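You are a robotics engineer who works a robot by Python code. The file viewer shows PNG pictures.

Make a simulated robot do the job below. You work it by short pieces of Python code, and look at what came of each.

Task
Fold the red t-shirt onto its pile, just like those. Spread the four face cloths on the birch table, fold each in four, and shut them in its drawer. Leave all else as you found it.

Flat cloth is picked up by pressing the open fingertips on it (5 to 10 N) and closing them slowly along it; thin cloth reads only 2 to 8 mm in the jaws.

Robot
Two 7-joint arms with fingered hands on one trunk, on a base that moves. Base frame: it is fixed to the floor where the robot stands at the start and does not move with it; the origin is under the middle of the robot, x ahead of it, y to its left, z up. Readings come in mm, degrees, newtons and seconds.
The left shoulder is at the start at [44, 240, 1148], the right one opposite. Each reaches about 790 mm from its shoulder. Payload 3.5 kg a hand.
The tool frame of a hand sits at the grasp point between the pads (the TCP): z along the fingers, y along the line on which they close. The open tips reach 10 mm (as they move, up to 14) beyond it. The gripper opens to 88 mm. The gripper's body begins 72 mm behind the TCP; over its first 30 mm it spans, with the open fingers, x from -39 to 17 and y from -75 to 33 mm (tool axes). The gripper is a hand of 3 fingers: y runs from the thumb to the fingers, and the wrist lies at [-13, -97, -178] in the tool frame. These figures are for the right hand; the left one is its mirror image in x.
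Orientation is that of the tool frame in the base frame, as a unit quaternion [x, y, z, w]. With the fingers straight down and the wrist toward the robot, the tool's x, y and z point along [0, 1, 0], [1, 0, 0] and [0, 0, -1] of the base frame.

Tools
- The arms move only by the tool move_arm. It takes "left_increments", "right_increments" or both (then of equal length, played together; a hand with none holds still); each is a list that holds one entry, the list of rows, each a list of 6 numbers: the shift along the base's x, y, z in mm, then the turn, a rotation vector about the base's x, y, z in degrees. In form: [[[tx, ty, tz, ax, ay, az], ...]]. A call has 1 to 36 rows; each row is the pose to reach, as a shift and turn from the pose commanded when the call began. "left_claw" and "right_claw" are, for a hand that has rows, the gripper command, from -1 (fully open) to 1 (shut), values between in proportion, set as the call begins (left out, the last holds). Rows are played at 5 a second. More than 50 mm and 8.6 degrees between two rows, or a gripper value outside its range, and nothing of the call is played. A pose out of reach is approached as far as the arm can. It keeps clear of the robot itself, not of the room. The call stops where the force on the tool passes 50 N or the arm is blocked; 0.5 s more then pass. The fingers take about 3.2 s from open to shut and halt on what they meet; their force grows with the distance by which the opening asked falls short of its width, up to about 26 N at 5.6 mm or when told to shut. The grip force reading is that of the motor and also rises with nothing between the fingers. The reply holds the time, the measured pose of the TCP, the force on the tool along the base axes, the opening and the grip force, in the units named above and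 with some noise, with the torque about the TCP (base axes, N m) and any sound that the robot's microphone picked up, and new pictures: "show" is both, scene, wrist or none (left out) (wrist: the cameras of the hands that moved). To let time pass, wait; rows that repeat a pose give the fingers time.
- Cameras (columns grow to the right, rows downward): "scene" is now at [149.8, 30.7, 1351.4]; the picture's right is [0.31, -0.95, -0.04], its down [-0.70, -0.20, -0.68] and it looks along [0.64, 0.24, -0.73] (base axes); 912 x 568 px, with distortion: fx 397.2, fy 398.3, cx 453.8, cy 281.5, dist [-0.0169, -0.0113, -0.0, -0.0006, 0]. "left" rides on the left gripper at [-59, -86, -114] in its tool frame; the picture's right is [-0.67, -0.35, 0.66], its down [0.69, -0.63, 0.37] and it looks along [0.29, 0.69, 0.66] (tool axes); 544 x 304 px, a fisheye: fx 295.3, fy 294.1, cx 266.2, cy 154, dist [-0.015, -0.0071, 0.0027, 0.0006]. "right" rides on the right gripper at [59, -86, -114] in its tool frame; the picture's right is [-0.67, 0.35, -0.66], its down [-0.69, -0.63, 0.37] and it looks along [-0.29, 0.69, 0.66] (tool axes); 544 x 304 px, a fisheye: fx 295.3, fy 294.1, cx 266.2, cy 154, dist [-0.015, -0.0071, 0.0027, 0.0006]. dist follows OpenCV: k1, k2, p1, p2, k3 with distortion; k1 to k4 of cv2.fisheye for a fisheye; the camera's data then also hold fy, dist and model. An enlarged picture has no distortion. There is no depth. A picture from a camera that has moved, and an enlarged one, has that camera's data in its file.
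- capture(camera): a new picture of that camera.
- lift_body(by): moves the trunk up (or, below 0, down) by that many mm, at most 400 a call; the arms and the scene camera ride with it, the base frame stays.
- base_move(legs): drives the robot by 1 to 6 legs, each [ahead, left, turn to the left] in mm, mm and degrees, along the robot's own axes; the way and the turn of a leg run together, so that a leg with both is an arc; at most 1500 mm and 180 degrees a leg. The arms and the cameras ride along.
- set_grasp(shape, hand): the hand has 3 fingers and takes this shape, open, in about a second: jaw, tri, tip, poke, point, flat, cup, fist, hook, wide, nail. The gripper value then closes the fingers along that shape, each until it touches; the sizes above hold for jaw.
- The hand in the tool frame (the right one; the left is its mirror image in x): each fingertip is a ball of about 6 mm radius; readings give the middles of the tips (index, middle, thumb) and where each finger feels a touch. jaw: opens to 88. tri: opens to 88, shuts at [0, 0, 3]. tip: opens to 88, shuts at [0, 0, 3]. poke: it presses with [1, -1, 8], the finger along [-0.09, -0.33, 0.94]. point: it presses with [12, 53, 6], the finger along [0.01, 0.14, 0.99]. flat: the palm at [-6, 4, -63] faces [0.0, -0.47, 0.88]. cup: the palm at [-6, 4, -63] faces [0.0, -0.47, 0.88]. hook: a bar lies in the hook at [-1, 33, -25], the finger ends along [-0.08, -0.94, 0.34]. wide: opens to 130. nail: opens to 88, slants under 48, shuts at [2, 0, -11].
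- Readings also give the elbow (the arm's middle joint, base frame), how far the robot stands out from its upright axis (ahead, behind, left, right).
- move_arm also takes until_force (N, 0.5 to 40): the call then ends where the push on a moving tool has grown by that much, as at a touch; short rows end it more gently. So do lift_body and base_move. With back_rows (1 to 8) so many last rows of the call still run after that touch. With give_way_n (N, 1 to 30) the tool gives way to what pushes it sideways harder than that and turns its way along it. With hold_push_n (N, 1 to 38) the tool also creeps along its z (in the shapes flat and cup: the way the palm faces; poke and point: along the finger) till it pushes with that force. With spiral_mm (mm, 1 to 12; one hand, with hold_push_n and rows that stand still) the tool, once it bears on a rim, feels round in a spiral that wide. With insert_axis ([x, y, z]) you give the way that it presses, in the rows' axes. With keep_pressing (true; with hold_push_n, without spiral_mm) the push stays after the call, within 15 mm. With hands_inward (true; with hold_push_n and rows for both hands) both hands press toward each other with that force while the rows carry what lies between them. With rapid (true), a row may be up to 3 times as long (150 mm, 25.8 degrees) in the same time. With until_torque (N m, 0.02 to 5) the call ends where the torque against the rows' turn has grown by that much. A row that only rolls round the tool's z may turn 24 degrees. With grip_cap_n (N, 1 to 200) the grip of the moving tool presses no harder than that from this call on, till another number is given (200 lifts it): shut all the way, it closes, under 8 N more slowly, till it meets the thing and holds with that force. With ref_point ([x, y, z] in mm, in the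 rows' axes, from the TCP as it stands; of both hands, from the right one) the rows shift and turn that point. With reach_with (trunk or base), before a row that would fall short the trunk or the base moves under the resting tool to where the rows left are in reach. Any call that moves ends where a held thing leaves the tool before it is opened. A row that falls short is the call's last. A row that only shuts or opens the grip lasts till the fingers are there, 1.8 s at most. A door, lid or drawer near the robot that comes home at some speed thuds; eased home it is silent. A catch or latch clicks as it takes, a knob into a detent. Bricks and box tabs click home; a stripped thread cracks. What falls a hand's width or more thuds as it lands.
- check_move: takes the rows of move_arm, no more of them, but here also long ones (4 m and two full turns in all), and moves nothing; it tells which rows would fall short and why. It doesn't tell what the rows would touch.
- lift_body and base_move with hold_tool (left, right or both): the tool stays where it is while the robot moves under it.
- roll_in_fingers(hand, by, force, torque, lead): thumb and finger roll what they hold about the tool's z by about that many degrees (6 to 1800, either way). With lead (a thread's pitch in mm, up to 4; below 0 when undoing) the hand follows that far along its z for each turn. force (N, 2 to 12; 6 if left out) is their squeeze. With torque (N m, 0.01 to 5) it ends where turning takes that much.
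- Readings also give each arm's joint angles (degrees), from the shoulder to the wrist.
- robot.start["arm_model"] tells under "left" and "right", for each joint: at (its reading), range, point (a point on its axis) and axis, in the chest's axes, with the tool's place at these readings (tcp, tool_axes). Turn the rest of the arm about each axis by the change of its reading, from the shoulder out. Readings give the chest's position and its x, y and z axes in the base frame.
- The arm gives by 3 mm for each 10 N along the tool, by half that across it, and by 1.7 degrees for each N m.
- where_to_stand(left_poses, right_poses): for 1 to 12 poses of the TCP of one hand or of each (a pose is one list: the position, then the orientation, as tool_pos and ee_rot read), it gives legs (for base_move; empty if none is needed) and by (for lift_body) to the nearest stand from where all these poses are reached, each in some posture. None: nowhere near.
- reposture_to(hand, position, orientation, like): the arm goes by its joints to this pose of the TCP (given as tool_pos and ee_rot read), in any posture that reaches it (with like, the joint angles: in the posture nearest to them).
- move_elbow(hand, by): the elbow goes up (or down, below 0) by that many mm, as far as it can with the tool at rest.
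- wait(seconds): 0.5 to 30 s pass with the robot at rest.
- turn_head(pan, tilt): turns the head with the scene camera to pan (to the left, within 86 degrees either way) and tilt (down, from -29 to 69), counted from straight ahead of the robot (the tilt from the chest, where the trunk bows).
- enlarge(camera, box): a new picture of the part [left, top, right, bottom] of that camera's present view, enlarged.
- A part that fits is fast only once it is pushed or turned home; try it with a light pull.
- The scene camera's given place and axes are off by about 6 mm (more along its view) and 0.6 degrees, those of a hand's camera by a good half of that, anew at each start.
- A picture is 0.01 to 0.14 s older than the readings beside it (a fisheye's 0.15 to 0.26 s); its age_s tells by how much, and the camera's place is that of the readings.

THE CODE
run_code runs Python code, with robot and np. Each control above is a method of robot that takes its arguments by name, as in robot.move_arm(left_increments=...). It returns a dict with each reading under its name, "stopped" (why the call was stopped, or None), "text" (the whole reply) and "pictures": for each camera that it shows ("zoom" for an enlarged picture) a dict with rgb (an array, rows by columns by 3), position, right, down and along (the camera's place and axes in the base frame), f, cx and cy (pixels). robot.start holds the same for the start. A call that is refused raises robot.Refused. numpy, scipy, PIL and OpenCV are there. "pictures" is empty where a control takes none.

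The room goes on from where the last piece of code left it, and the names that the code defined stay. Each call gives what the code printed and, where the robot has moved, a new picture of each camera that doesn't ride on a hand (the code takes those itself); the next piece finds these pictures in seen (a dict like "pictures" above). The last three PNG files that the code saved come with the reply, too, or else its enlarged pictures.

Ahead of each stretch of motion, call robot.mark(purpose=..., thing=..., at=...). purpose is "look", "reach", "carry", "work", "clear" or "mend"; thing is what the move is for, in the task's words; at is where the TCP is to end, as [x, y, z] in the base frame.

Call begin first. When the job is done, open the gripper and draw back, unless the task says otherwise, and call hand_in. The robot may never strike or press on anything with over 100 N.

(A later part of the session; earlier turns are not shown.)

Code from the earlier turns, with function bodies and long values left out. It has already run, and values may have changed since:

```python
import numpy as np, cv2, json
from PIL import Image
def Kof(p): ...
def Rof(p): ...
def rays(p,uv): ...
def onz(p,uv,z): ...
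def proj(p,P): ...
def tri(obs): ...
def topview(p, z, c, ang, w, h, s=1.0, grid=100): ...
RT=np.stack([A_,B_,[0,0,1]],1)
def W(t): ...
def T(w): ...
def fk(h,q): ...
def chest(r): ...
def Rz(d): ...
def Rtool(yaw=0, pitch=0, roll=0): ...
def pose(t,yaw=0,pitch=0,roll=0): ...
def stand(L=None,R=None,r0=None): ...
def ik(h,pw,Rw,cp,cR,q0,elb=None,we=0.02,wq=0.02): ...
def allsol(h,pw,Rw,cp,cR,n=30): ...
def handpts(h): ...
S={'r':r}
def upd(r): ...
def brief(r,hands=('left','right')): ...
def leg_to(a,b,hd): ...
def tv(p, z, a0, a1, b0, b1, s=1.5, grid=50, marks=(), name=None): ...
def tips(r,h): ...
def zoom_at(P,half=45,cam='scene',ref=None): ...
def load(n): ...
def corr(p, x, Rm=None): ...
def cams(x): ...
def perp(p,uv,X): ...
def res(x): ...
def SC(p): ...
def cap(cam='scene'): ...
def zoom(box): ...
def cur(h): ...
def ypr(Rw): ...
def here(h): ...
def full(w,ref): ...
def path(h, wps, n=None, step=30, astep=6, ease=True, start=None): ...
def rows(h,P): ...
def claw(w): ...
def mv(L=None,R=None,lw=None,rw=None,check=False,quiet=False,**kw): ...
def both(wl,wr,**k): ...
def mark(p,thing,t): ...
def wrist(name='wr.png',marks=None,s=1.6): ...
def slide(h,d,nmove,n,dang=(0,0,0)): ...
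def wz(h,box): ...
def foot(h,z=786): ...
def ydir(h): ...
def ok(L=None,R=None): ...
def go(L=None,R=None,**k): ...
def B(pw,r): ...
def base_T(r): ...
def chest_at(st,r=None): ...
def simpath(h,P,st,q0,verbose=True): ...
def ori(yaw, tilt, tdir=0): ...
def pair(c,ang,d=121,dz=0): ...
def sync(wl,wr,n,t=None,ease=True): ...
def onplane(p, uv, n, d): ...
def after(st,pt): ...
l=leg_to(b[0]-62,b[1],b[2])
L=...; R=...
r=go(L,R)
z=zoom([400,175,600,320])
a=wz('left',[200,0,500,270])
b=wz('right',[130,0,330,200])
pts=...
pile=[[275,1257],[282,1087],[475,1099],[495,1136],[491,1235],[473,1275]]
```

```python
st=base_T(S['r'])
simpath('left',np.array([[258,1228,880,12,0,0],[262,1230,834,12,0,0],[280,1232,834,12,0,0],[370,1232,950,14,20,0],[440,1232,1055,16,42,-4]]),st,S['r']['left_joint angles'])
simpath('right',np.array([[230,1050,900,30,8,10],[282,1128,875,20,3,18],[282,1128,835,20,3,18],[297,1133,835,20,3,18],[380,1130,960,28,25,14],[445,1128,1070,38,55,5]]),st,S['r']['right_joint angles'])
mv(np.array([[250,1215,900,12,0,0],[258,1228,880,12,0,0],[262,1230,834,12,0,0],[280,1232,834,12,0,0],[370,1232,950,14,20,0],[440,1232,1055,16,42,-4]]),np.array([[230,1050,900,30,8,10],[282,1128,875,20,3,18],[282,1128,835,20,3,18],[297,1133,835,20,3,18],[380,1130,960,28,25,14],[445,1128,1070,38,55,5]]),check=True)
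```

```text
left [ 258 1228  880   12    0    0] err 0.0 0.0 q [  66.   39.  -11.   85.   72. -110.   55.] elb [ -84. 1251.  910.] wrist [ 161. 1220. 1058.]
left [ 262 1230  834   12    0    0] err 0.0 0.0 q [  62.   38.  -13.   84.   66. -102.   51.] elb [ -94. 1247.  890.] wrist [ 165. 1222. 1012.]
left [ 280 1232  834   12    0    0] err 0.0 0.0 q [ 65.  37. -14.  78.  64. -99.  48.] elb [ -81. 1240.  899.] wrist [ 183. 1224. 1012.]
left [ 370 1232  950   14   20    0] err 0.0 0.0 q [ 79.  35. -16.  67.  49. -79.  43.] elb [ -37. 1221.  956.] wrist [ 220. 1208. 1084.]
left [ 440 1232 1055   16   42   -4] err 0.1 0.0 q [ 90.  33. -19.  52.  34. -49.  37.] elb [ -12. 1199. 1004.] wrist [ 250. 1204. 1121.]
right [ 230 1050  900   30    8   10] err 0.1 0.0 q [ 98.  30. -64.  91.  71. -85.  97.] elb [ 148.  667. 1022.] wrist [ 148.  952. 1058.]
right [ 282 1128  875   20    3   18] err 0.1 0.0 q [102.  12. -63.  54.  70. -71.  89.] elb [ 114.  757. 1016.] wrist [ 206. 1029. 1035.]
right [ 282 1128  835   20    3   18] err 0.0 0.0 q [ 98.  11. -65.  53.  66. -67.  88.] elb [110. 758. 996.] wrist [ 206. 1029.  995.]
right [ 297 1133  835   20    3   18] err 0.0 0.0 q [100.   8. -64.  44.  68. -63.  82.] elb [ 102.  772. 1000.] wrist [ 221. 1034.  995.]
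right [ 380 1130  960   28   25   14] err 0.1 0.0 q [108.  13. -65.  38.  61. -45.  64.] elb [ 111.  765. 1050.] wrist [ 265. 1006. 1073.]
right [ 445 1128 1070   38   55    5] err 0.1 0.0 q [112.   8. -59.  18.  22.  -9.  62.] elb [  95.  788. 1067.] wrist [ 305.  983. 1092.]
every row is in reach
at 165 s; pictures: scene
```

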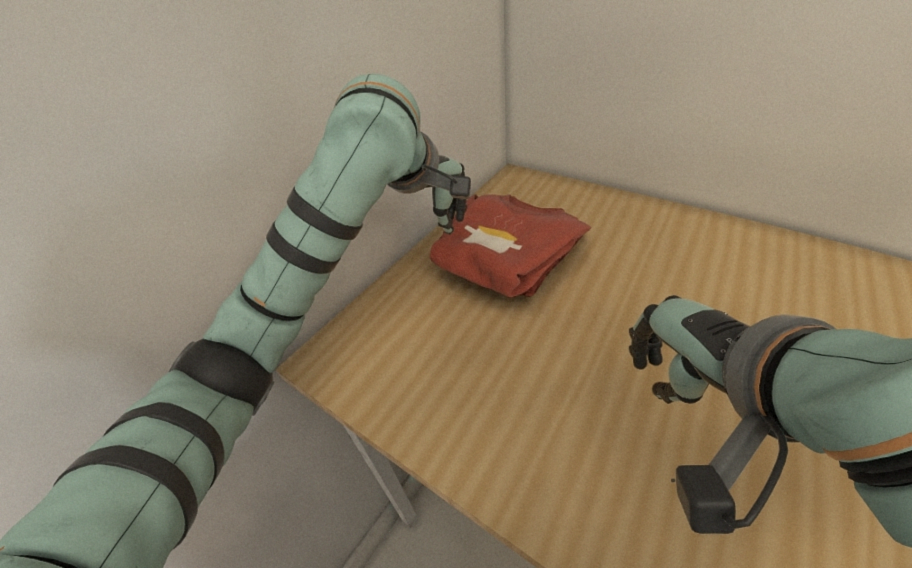

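```python
def camT(h,w): return np.array(w[:3])+RT.T@Rtool(*w[3:6])@np.array([-59 if h=='left' else 59,-86,-114.])
print(camT('left',[262,1230,834,12,0,0]).round(),camT('right',[282,1124,835,20,3,22]).round())
mark('mend','the folded red t-shirt (lay it square on the pile)',[262,1230,835])
L,R=sync([[250,1212,905,12,0,0],[261,1230,872,12,0,0]],[[235,1055,905,30,8,12],[280,1124,872,20,3,22]],11,t=[0,6,10])
r=go(L,R,lw=46,rw=44)
w=wrist(marks=np.vstack([foot('left',845),foot('right',845)]))
```

```text
[ 190. 1154.  948.] [ 191. 1104.  958.]
t 168.2 stopped None
left T [ 260.8 1230.6  871.7] F [-0.1 -0.4 -0.7] w 44.6 gf 0.0 q [  66.   39.  -11.   85.   71. -109.   55.] elb [ -87. 1251.  907.]
right T [ 279.2 1124.1  872. ] F [-0.3  0.3 -1.1] w 42.7 gf 0.0 q [ 98.  15. -60.  60.  68. -71.  91.] elb [ 119.  739. 1003.]
base [-326.  802.    0.] 15.8 chest [-271.  819. 1039.] out [740.0, 240.0, 440.0, 300.0]
  > ["left joints allow a turn about the tool's z of: [80.0, -60.0]", "right joints allow a turn about the tool's z of: [40.0, -70.0]"]
at 168 s; pictures: scene, wr.png
```

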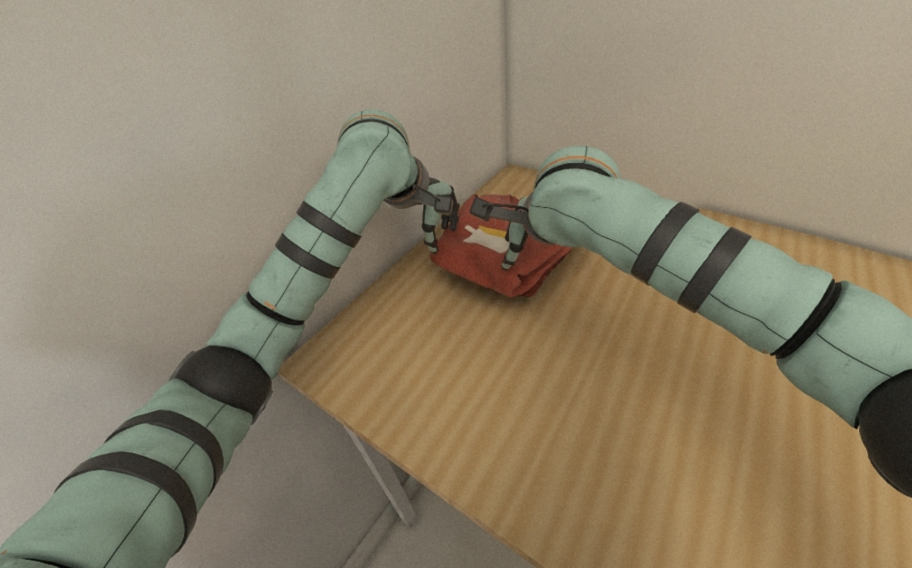

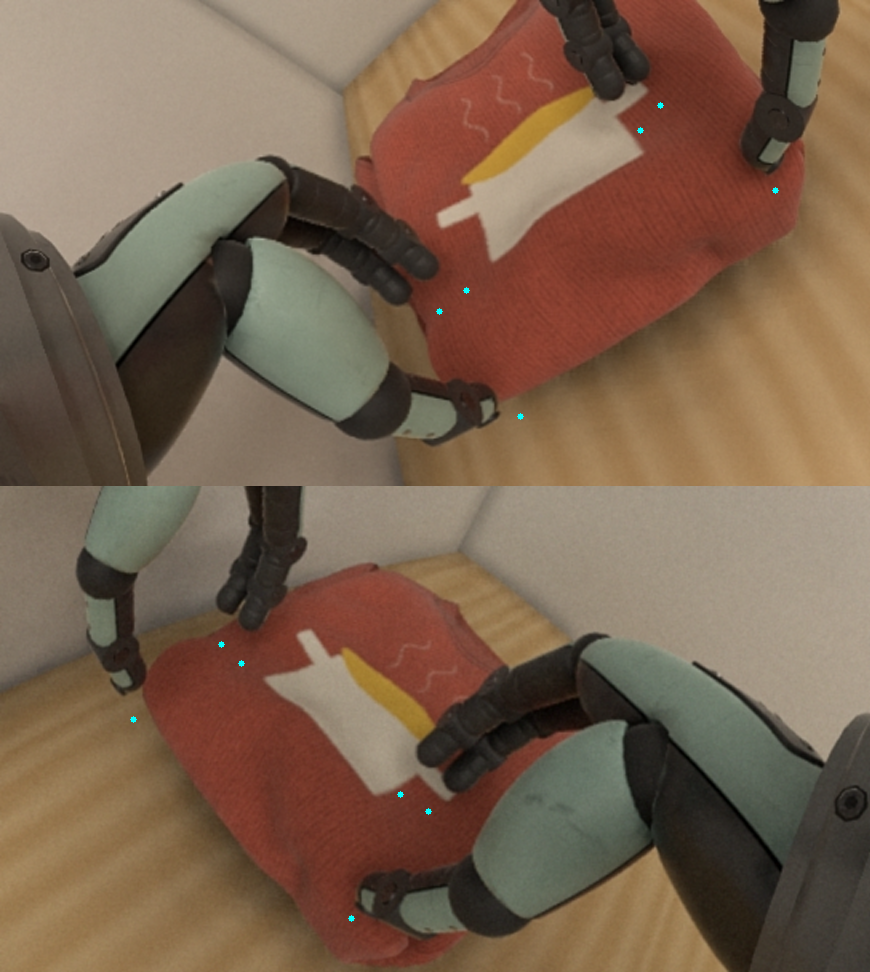

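```python
L,R=both([[262,1231,841,12,0,0]],[[273,1124,842,18,3,22]],n=4)
r=go(L,R,quiet=True)
r=mv(np.array([here('left')]*3),np.array([here('right')]*3),hold_push_n=5)
w=wrist('wr0.png')
```

```text
> ["left joints allow a turn about the tool's z of: [80.0, -60.0]", "right joints allow a turn about the tool's z of: [40.0, -80.0]"]
t 170.3 stopped None
left T [ 261.5 1230.8  839.6] F [-0.6  0.7  2.7] w 45.5 gf 0.1 q [  63.   38.  -12.   84.   66. -103.   52.] elb [ -95. 1248.  893.]
right T [ 273.6 1124.7  840.1] F [ 1.3 -1.4  3. ] w 43.7 gf 0.1 q [ 96.  14. -63.  61.  63. -68.  95.] elb [116. 739. 988.]
base [-326.  802.    0.] 15.8 chest [-272.  818. 1040.] out [740.0, 240.0, 440.0, 300.0]
  > ["left joints allow a turn about the tool's z of: [80.0, -60.0]", "right joints allow a turn about the tool's z of: [40.0, -40.0]"]
at 170 s; pictures: scene, wr0.png
```

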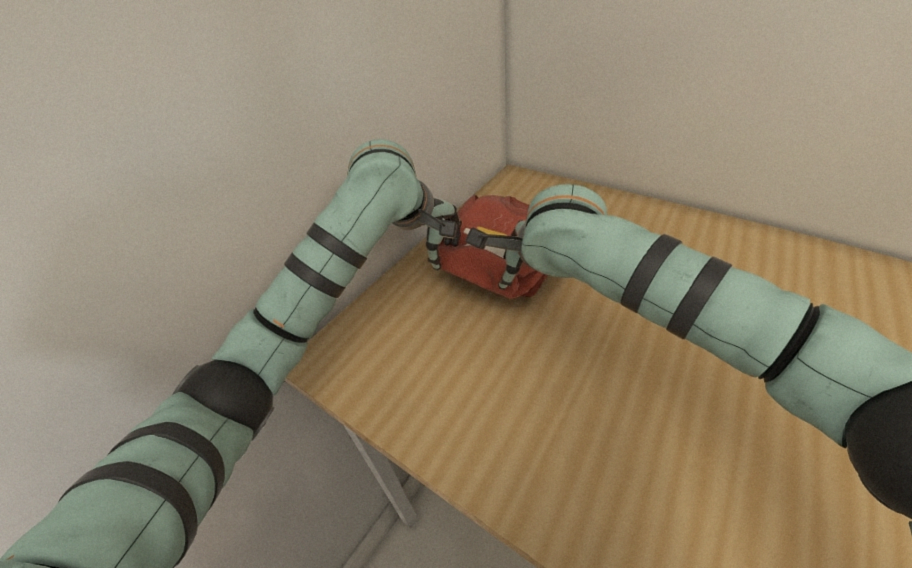

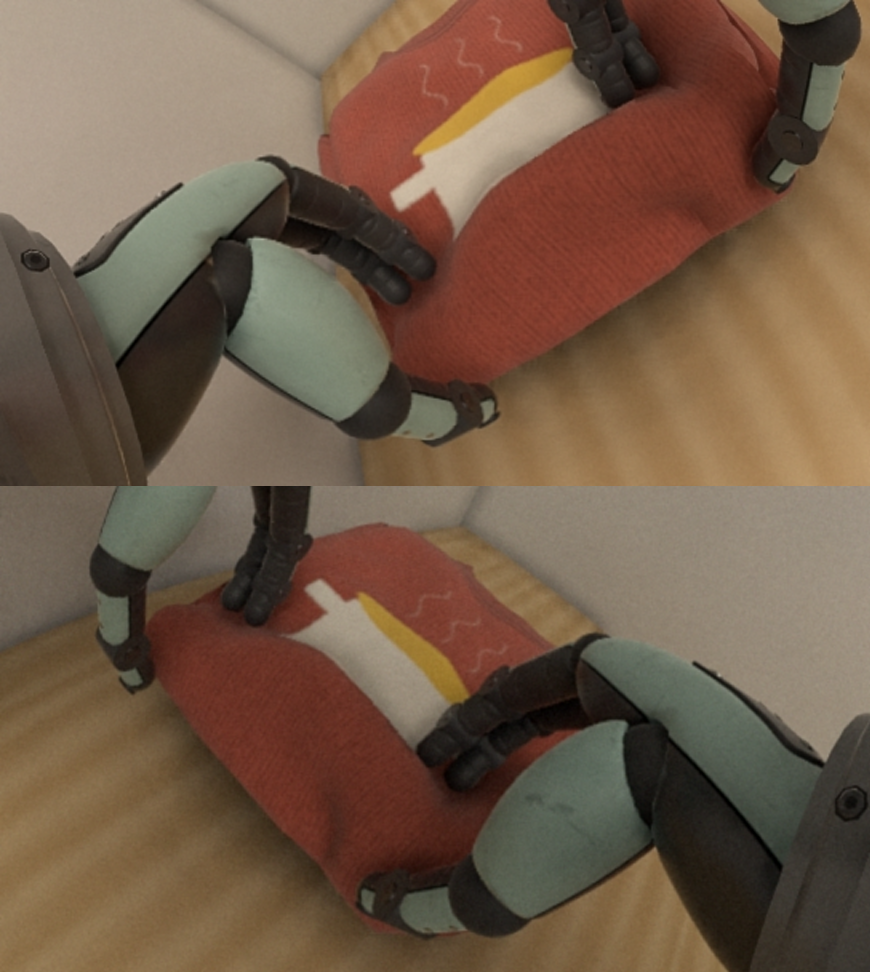

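```python
L=slide('left',15*ydir('left'),8,11,(0,3,0)); R=slide('right',14*ydir('right'),8,11,(0,2,0))
r=mv(L,R,lw=0,rw=0,hold_push_n=5)
print(r['left_fingertips'],r['right_fingertips'])
w=wrist('wr0.png')
L,R=sync([[283,1236,862,12,5,0],[310,1238,910,13,10,0]],[[292,1127,863,18,7,22],[316,1124,912,22,13,20]],6)
r=go(L,R)
z=zoom([400,160,620,320]); Image.fromarray(z['rgb']).save('z.png')
w=wrist()
```

```text
t 173.0 stopped None
left T [ 276.2 1233.5  838.7] F [-1.6 -0.1  3.9] w 0.0 gf 26.4 q [ 63.  37. -13.  82.  63. -98.  49.] elb [ -92. 1245.  893.]
right T [ 285.  1129.8  839.3] F [-0.3  0.5  3.8] w 3.8 gf 25.9 q [ 96.  13. -63.  57.  61. -65.  93.] elb [113. 746. 988.]
base [-326.  802.    0.] 15.8 chest [-273.  818. 1040.] out [740.0, 240.0, 440.0, 300.0]
  > ["left joints allow a turn about the tool's z of: [80.0, -50.0]", "right joints allow a turn about the tool's z of: [40.0, -40.0]"]
[[-4.7, 2.2, 2.9], [11.3, 1.7, 3.0], [-0.1, -12.0, 3.8]] [[5.4, 2.6, 4.2], [-8.8, 10.1, 0.5], [-0.6, -11.2, 1.4]]
t 175.1 stopped None
left T [ 310.  1238.2  908.3] F [ 0.1 -0.1 -0.6] w 0.0 gf 26.2 q [ 71.  38. -12.  79.  60. -96.  48.] elb [ -67. 1241.  926.]
right T [ 317.1 1124.1  909.5] F [-0.7 -0.  -3.7] w 2.2 gf 26.1 q [100.  17. -60.  58.  61. -64.  86.] elb [ 122.  736. 1019.]
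base [-326.  802.    0.] 15.8 chest [-271.  819. 1040.] out [770.0, 240.0, 420.0, 300.0]
  > ["left joints allow a turn about the tool's z of: [70.0, -70.0]", "right joints allow a turn about the tool's z of: [40.0, -60.0]"]
at 175 s; pictures: scene, wr0.png, z.png, wr.png
```

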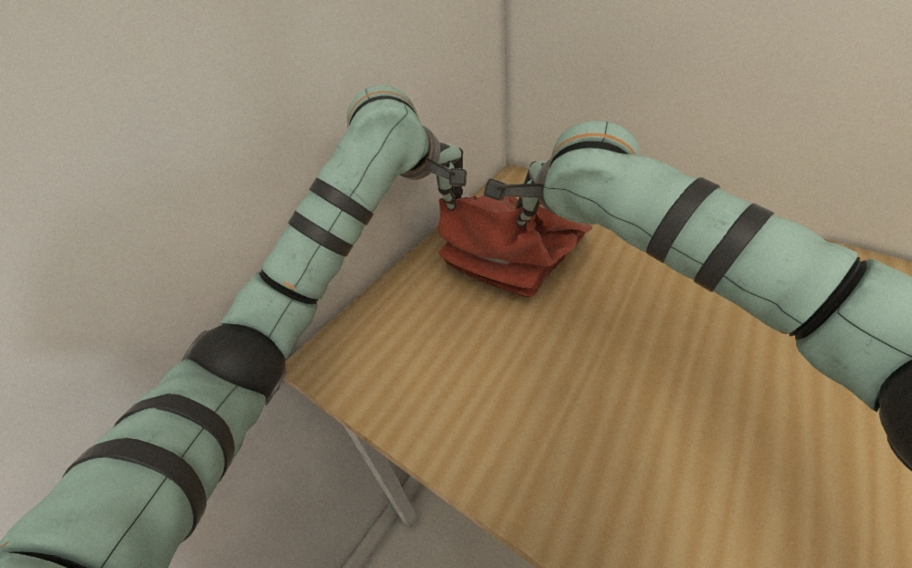

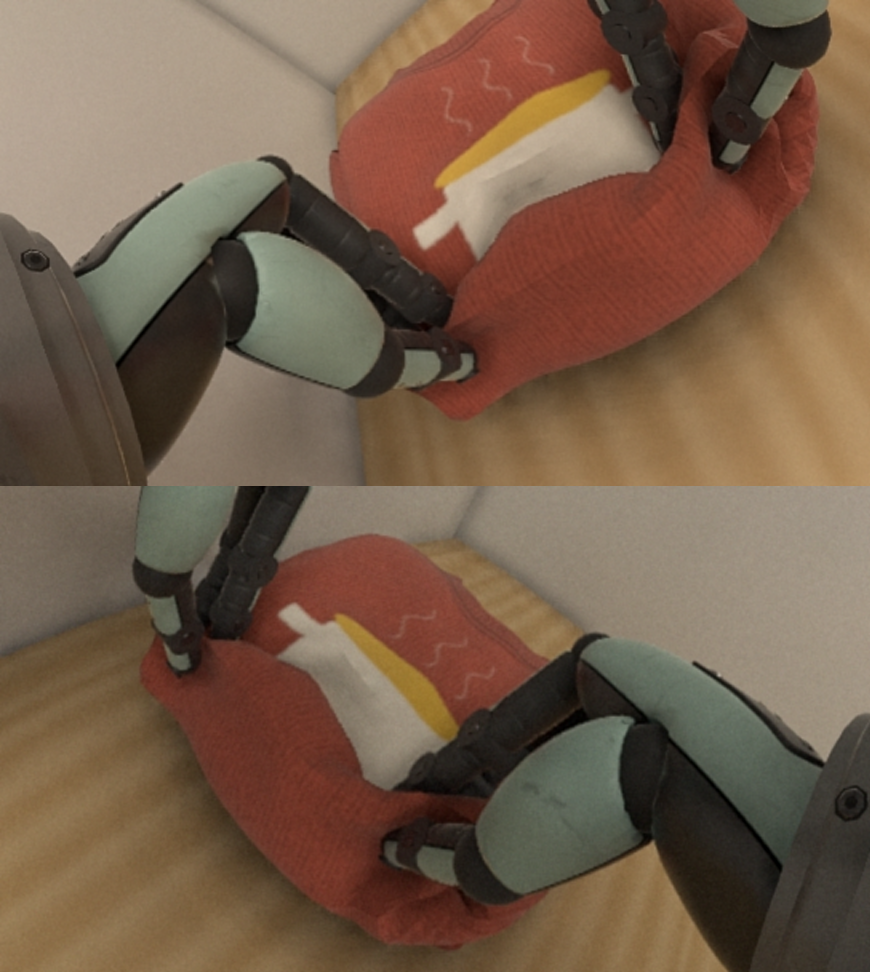

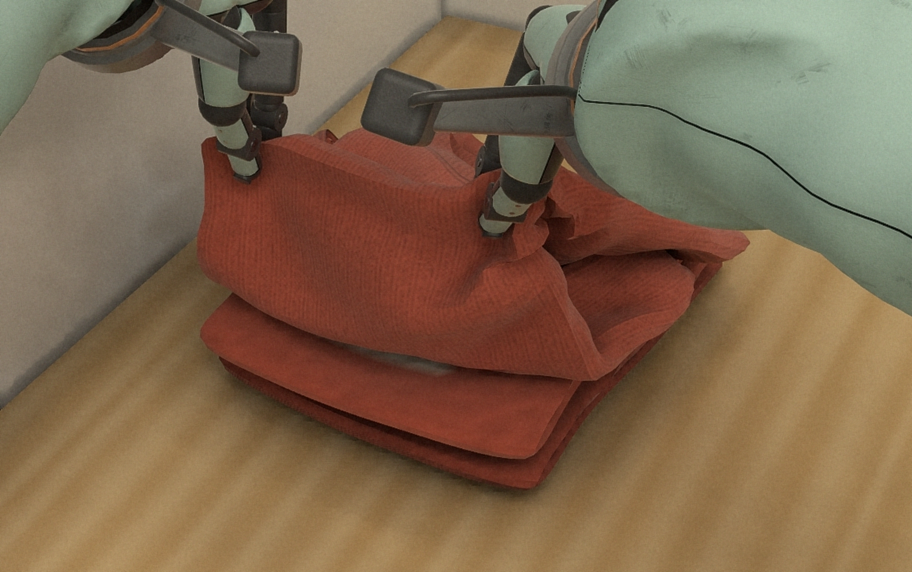

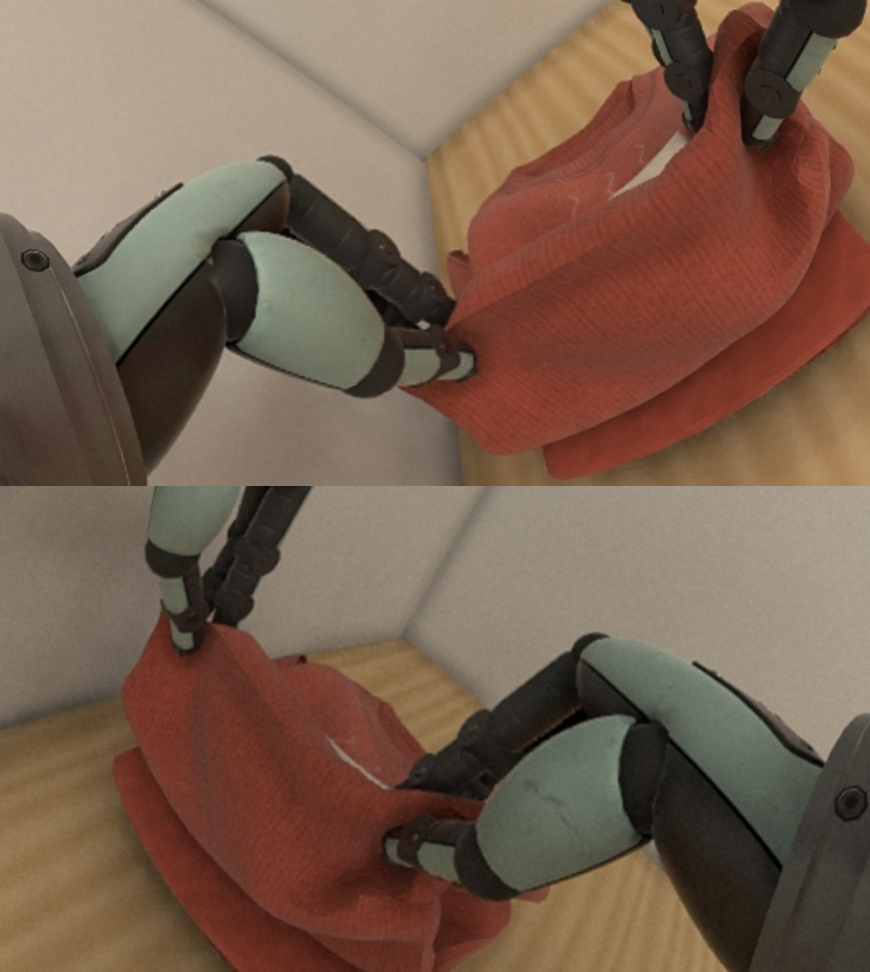

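```python
L,R=sync([[370,1239,985,14,24,0],[428,1239,1062,16,40,-4]],[[372,1123,988,29,30,14],[432,1122,1064,38,52,5]],10)
r=go(L,R)
b=base_T(r); l=leg_to(-268,801,16); r=upd(robot.base_move(legs=[l])); brief(r)
z=zoom([420,60,640,280]); Image.fromarray(z['rgb']).save('z.png')
w=wrist()
```

```text
t 178.5 stopped None
left T [ 428.  1239.3 1061.5] F [-1.4  0.8 -0.2] w 0.0 gf 25.4 q [ 89.  34. -15.  56.  37. -56.  36.] elb [ -18. 1205. 1002.]
right T [ 431.9 1122.  1063.4] F [-0.   0.8 -1.7] w 2.0 gf 26.6 q [108.  17. -59.  39.  25. -23.  68.] elb [ 121.  745. 1058.]
base [-326.  802.    0.] 15.8 chest [-270.  819. 1038.] out [860.0, 240.0, 380.0, 300.0]
  > ["left joints allow a turn about the tool's z of: [40.0, -60.0]", "right joints allow a turn about the tool's z of: [40.0, -10.0]"]
t 180.1 stopped None
left T [ 482.8 1239.7 1062. ] F [0.4 0.8 0.8] w 0.0 gf 25.6 q [ 89.  34. -15.  57.  37. -56.  36.] elb [  37. 1205. 1002.]
right T [ 487.  1122.9 1064.2] F [ 1.4  2.  -1. ] w 2.0 gf 25.7 q [108.  17. -59.  39.  25. -23.  68.] elb [ 176.  744. 1059.]
base [-270.  799.    0.] 16.1 chest [-214.  818. 1038.] out [860.0, 260.0, 380.0, 300.0]
at 180 s; pictures: scene, z.png, wr.png
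```

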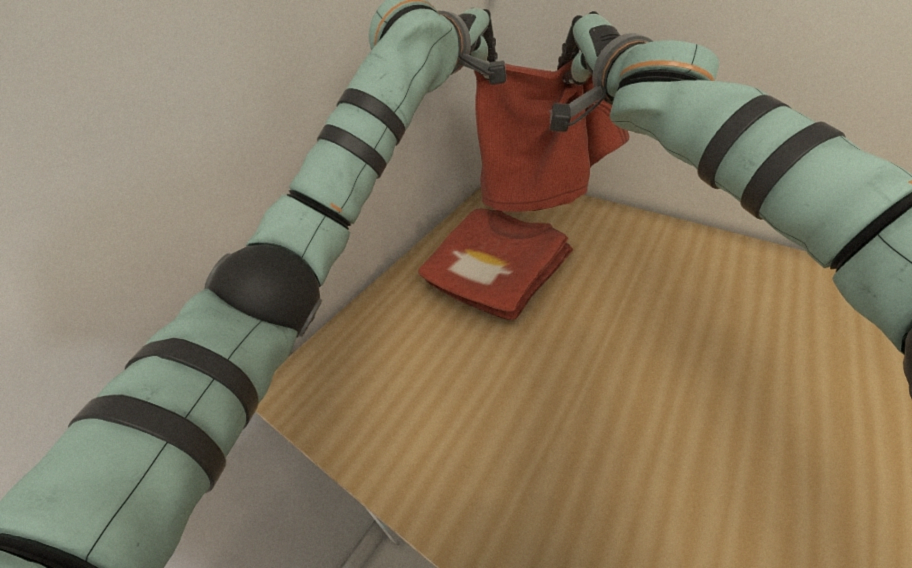

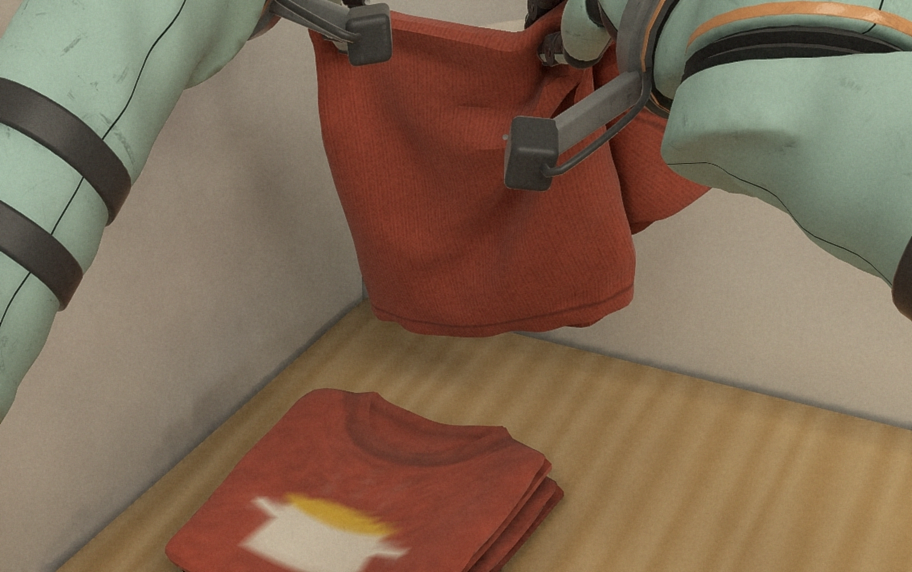

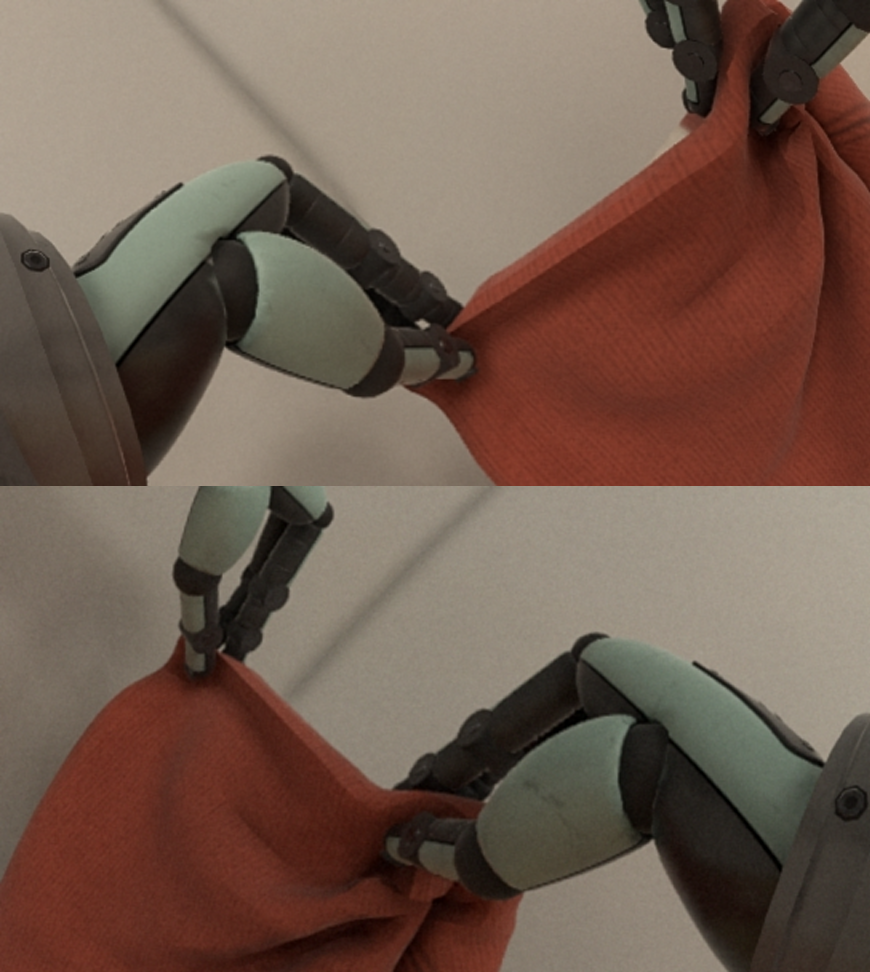

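```python
z=zoom([450,30,690,230]); Image.fromarray(z['rgb']).save('z.png')
a=wz('left',[380,0,544,304]); b=wz('right',[0,120,380,304]); Image.fromarray(np.hstack([a['rgb'],b['rgb']])).save('a.png')
for zz in (840,855,870,885): print(zz,T(onz(z,proj(z,onz(cap(),[[482,205],[520,212],[586,197],[628,135],[592,165]],0)),zz)).round().tolist())
```

```text
840 [[454.0, 1249.0, 840.0], [465.0, 1179.0, 840.0], [558.0, 1099.0, 840.0], [828.0, 1112.0, 840.0], [671.0, 1132.0, 840.0]]
855 [[435.0, 1236.0, 855.0], [446.0, 1169.0, 855.0], [535.0, 1092.0, 855.0], [794.0, 1105.0, 855.0], [643.0, 1123.0, 855.0]]
870 [[416.0, 1223.0, 870.0], [426.0, 1159.0, 870.0], [512.0, 1084.0, 870.0], [761.0, 1097.0, 870.0], [616.0, 1115.0, 870.0]]
885 [[396.0, 1210.0, 885.0], [406.0, 1148.0, 885.0], [489.0, 1077.0, 885.0], [728.0, 1089.0, 885.0], [589.0, 1106.0, 885.0]]
at 184 s; pictures: z.png, a.png
```

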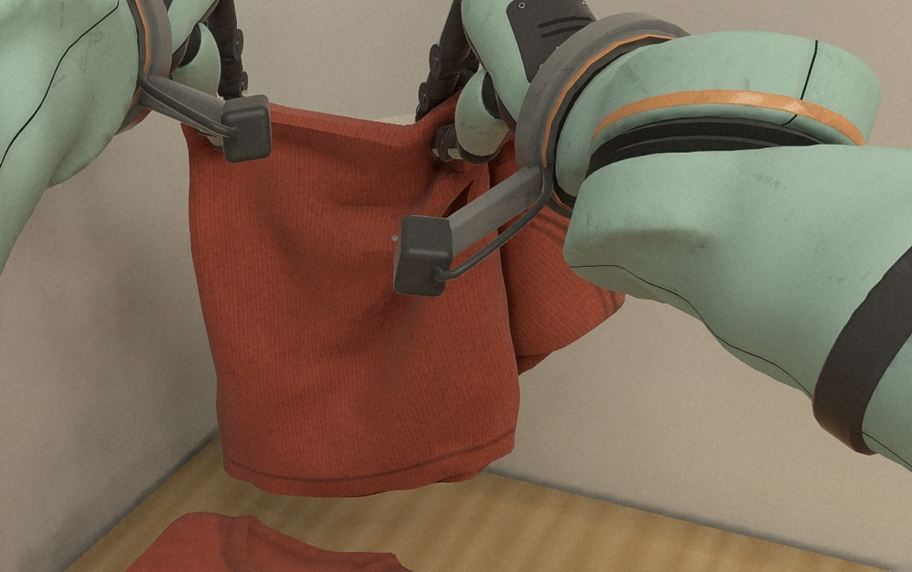

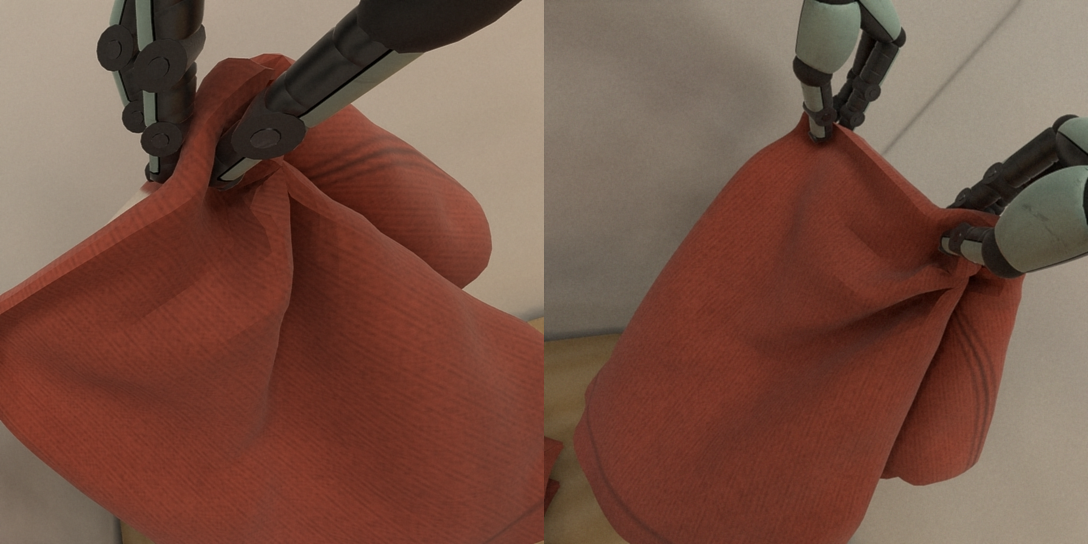

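```python
for k,o in {'shoulder':[(z,(624,300)),(b,(430,467))],'low':[(z,(520,372)),(b,(372,484))],'hem L':[(z,(224,470)),(b,(42,405))],'shoulder2':[(z,(624,300)),(a,(490,245))]}.items():
    X,e=tri(o); print(k,T(X).round(),np.round(e,1))
b2=wz('right',[180,180,400,304]); Image.fromarray(b2['rgb']).save('b.png')
a2=wz('left',[430,0,544,130]); Image.fromarray(a2['rgb']).save('a.png')
```

```text
shoulder [ 546. 1043.  968.] [1.1 1.1]
low [ 490. 1068.  961.] [10.7 10.7]
hem L [ 484. 1241.  843.] [10.6 10.6]
shoulder2 [ 551. 1051.  953.] [14.9 14.9]
at 184 s; pictures: b.png, a.png
```

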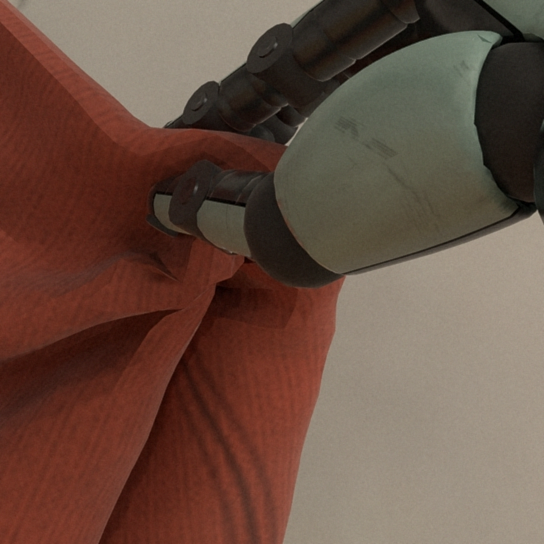

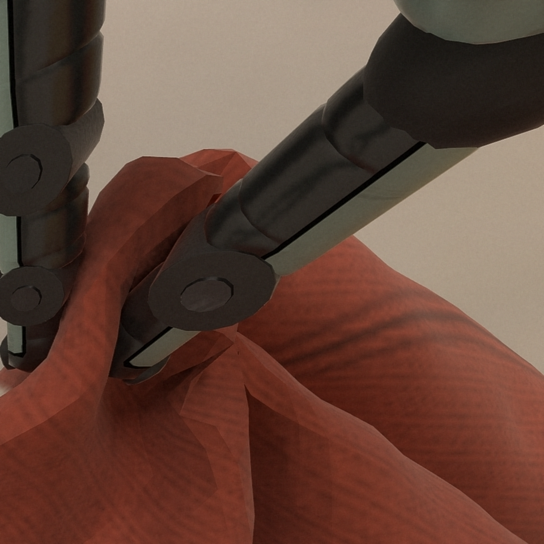

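```python
L,R=sync([[503,1245,1062,14,36,-4]],[[474,1136,1030,26,40,14]],6)
print(np.linalg.norm(camT('left',L[-1])-camT('right',R[-1])))
r=go(L,R)
z=zoom([440,40,680,250]); Image.fromarray(z['rgb']).save('z.png')
b=wz('right',[0,120,380,304]); Image.fromarray(b['rgb']).save('b.png')
```

```text
89.13534110117209
t 185.0 stopped None
left T [ 503.4 1245.8 1061.5] F [-0.8  0.4 -0.7] w 0.0 gf 26.0 q [ 98.  32. -16.  38.  44. -51.  25.] elb [  51. 1183. 1044.]
right T [ 475.1 1136.7 1029.8] F [ 1.2  1.5 -1.7] w 2.2 gf 26.5 q [111.  11. -59.  31.  41. -34.  67.] elb [ 157.  776. 1064.]
base [-270.  799.    0.] 16.1 chest [-214.  818. 1038.] out [890.0, 260.0, 350.0, 310.0]
  > ["left joints allow a turn about the tool's z of: [10.0, -40.0]", "right joints allow a turn about the tool's z of: [20.0, -10.0]"]
at 185 s; pictures: scene, z.png, b.png
```

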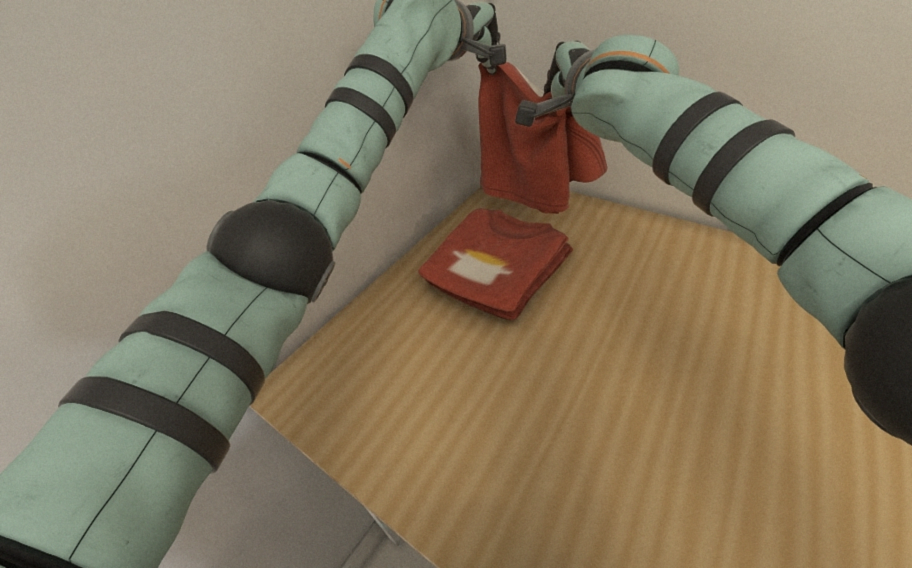

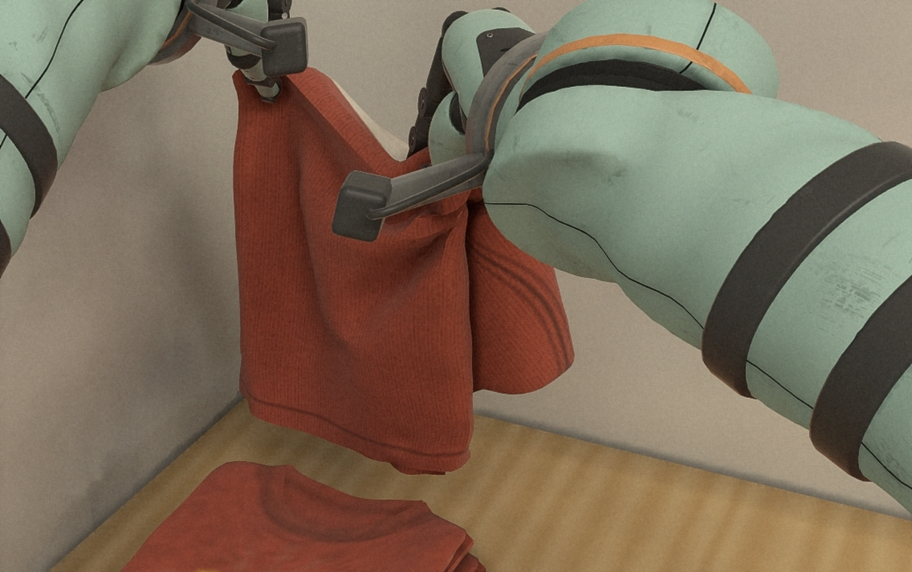

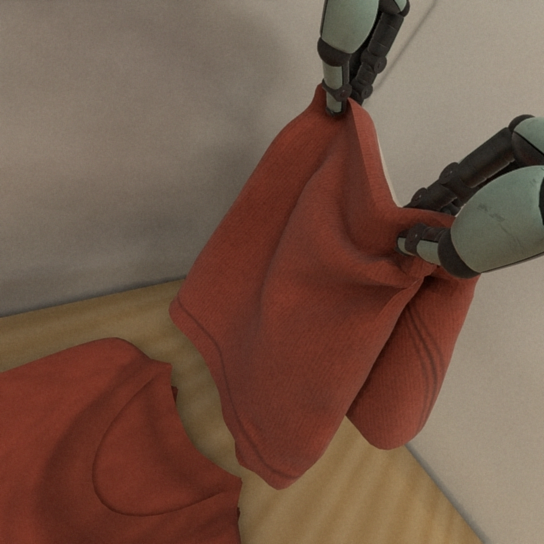

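```python
for k,o in {'shoulder':[(z,(572,366)),(b,(412,440))],'sh low':[(z,(520,394)),(b,(385,450))],'hem L':[(z,(251,414)),(b,(169,314))],'hem R':[(z,(466,464)),(b,(282,489))],'hem Lseam':[(z,(243,396)),(b,(178,298))]}.items():
    X,e=tri(o); print(k,T(X).round(),np.round(e,1))
```

```text
shoulder [ 515. 1062.  916.] [0.7 0.7]
sh low [ 490. 1077.  913.] [5.5 5.5]
hem L [ 480. 1254.  851.] [4.1 4.1]
hem R [ 481. 1105.  857.] [0.5 0.5]
hem Lseam [ 485. 1262.  860.] [5.4 5.4]
at 185 s; pictures: none, as the robot has not moved
```

```python
L,R=sync([[498,1245,1022,14,36,-4],[464,1254,986,14,30,-2],[402,1256,926,13,20,0]],[[479,1136,992,25,38,15],[452,1144,962,22,30,18],[400,1146,912,18,18,22]],12,t=[0,3.5,7,11.5])
o=simpath('left',np.vstack([L[2::3],[[306,1238,846,12,5,0]]]),base_T(S['r']),S['r']['left_joint angles'])
print([round(np.linalg.norm(camT('left',l)-camT('right',q))) for l,q in zip(L,R)])
assert max(x[3][1] for x in o[:-1])<1278
r=go(L,R)
z=zoom([420,110,660,320]); Image.fromarray(z['rgb']).save('z.png')
w=wrist()
```

```text
left [ 501. 1245. 1035.   14.   36.   -4.] err 0.0 0.0 q [ 93.  32. -16.  42.  43. -49.  26.] elb [  51. 1190. 1020.] wrist [ 318. 1226. 1121.]
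left [ 479. 1251.  999.   14.   33.   -3.] err 0.0 0.0 q [ 86.  34. -15.  52.  43. -56.  31.] elb [  37. 1207.  987.] wrist [ 302. 1229. 1096.]
left [ 437. 1255.  959.   14.   26.   -1.] err 0.0 0.0 q [ 78.  36. -14.  65.  47. -70.  37.] elb [  14. 1228.  954.] wrist [ 274. 1232. 1078.]
left [ 402. 1256.  926.   13.   20.   -0.] err 0.0 0.0 q [ 72.  38. -14.  73.  52. -78.  40.] elb [  -6. 1242.  932.] wrist [ 251. 1234. 1060.]
left [ 306. 1238.  846.   12.    5.    0.] err 0.0 0.0 q [ 59.  43. -14.  91.  66. -97.  53.] elb [ -62. 1269.  890.] wrist [ 194. 1227. 1015.]
[87, 86, 83, 80, 76, 72, 67, 63, 60, 58, 56, 55]
t 189.9 stopped None
left T [ 402.2 1255.4  926.9] F [-0.6  1.1  0.7] w 0.0 gf 25.7 q [ 72.  38. -12.  74.  51. -80.  40.] elb [  -8. 1238.  931.]
right T [ 399.6 1145.6  913.2] F [-0.6  0.4 -2.3] w 2.2 gf 26.0 q [101.  10. -56.  47.  50. -57.  83.] elb [ 162.  766. 1011.]
base [-270.  799.    0.] 16.1 chest [-215.  818. 1038.] out [800.0, 260.0, 420.0, 310.0]
  > ["left joints allow a turn about the tool's z of: [60.0, -60.0]", "right joints allow a turn about the tool's z of: [20.0, -30.0]"]
at 190 s; pictures: scene, z.png, wr.png
```

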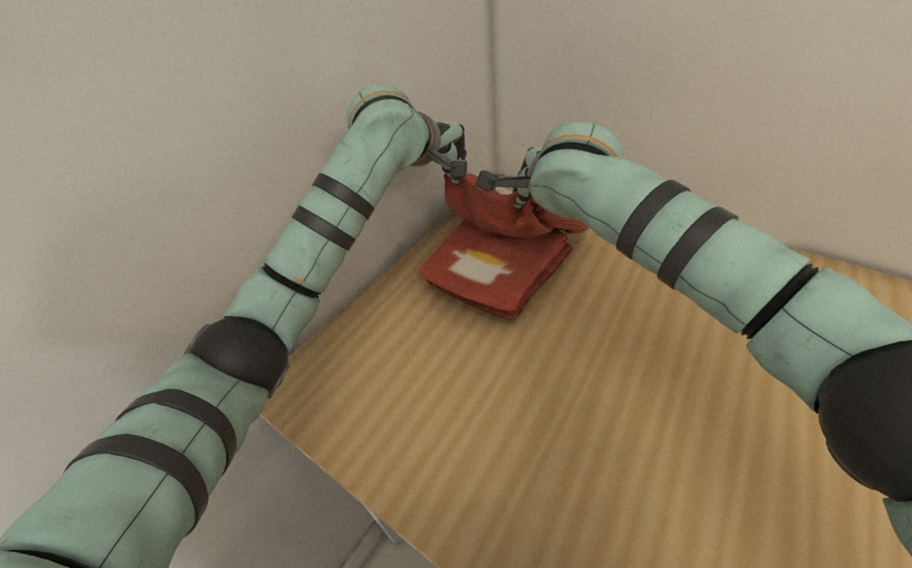

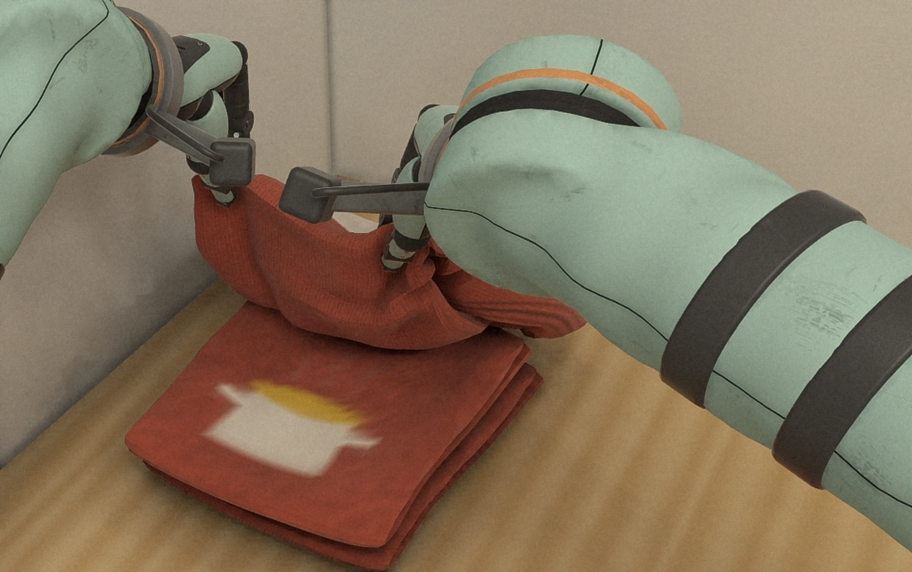

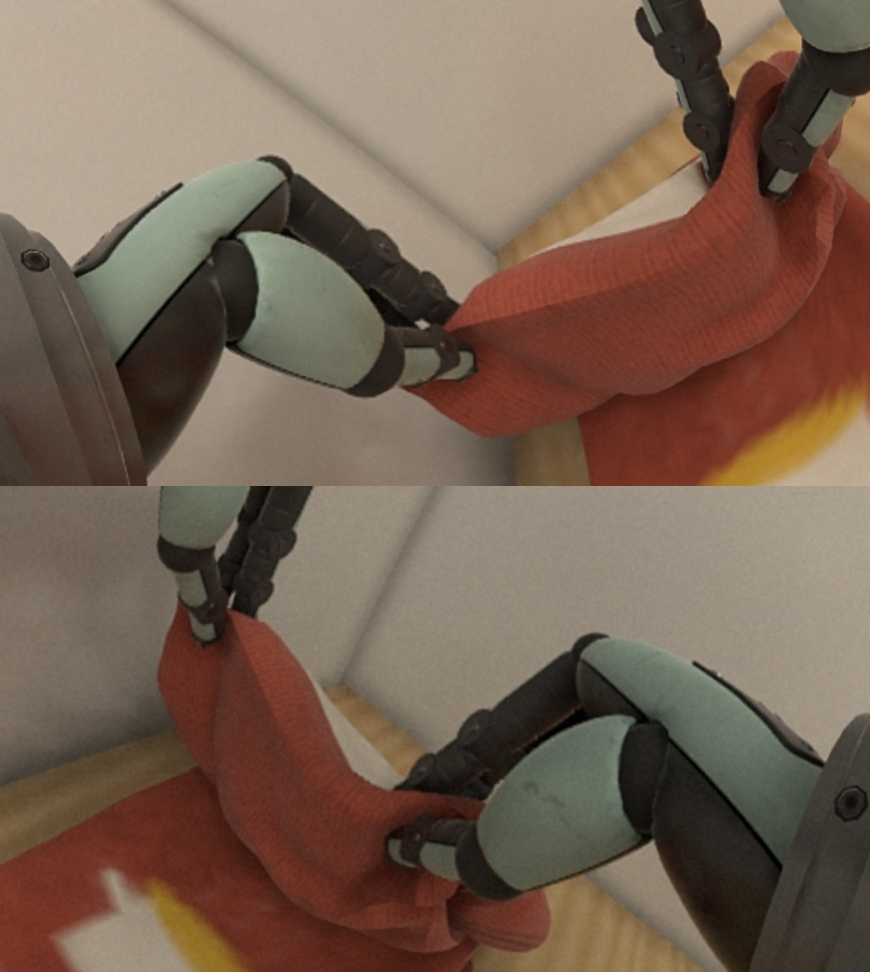

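```python
L,R=sync([[348,1248,876,12,11,0],[308,1240,847,12,5,0]],[[350,1138,870,18,11,22],[314,1130,847,18,7,22]],8,t=[0,4,7.5])
r=go(L,R)
z=zoom([400,170,620,335]); Image.fromarray(z['rgb']).save('z.png')
w=wrist()
tv(w['left'],838,180,540,1020,1340,2.2,name='t1.png',marks=pile);
```

```text
t 195.4 stopped None
left T [ 307.6 1239.9  846.6] F [0.8 0.1 1.4] w 0.0 gf 26.0 q [ 59.  41. -12.  91.  65. -99.  52.] elb [ -61. 1262.  885.]
right T [ 313.9 1129.3  846.7] F [ 2.2 -0.5  0.2] w 2.2 gf 25.9 q [ 91.  13. -56.  68.  54. -75.  99.] elb [167. 736. 962.]
base [-270.  799.    0.] 16.1 chest [-215.  818. 1038.] out [710.0, 260.0, 460.0, 300.0]
  > ["left joints allow a turn about the tool's z of: [90.0, -60.0]", "right joints allow a turn about the tool's z of: [50.0, -40.0]"]
at 196 s; pictures: scene, z.png, wr.png, t1.png
```

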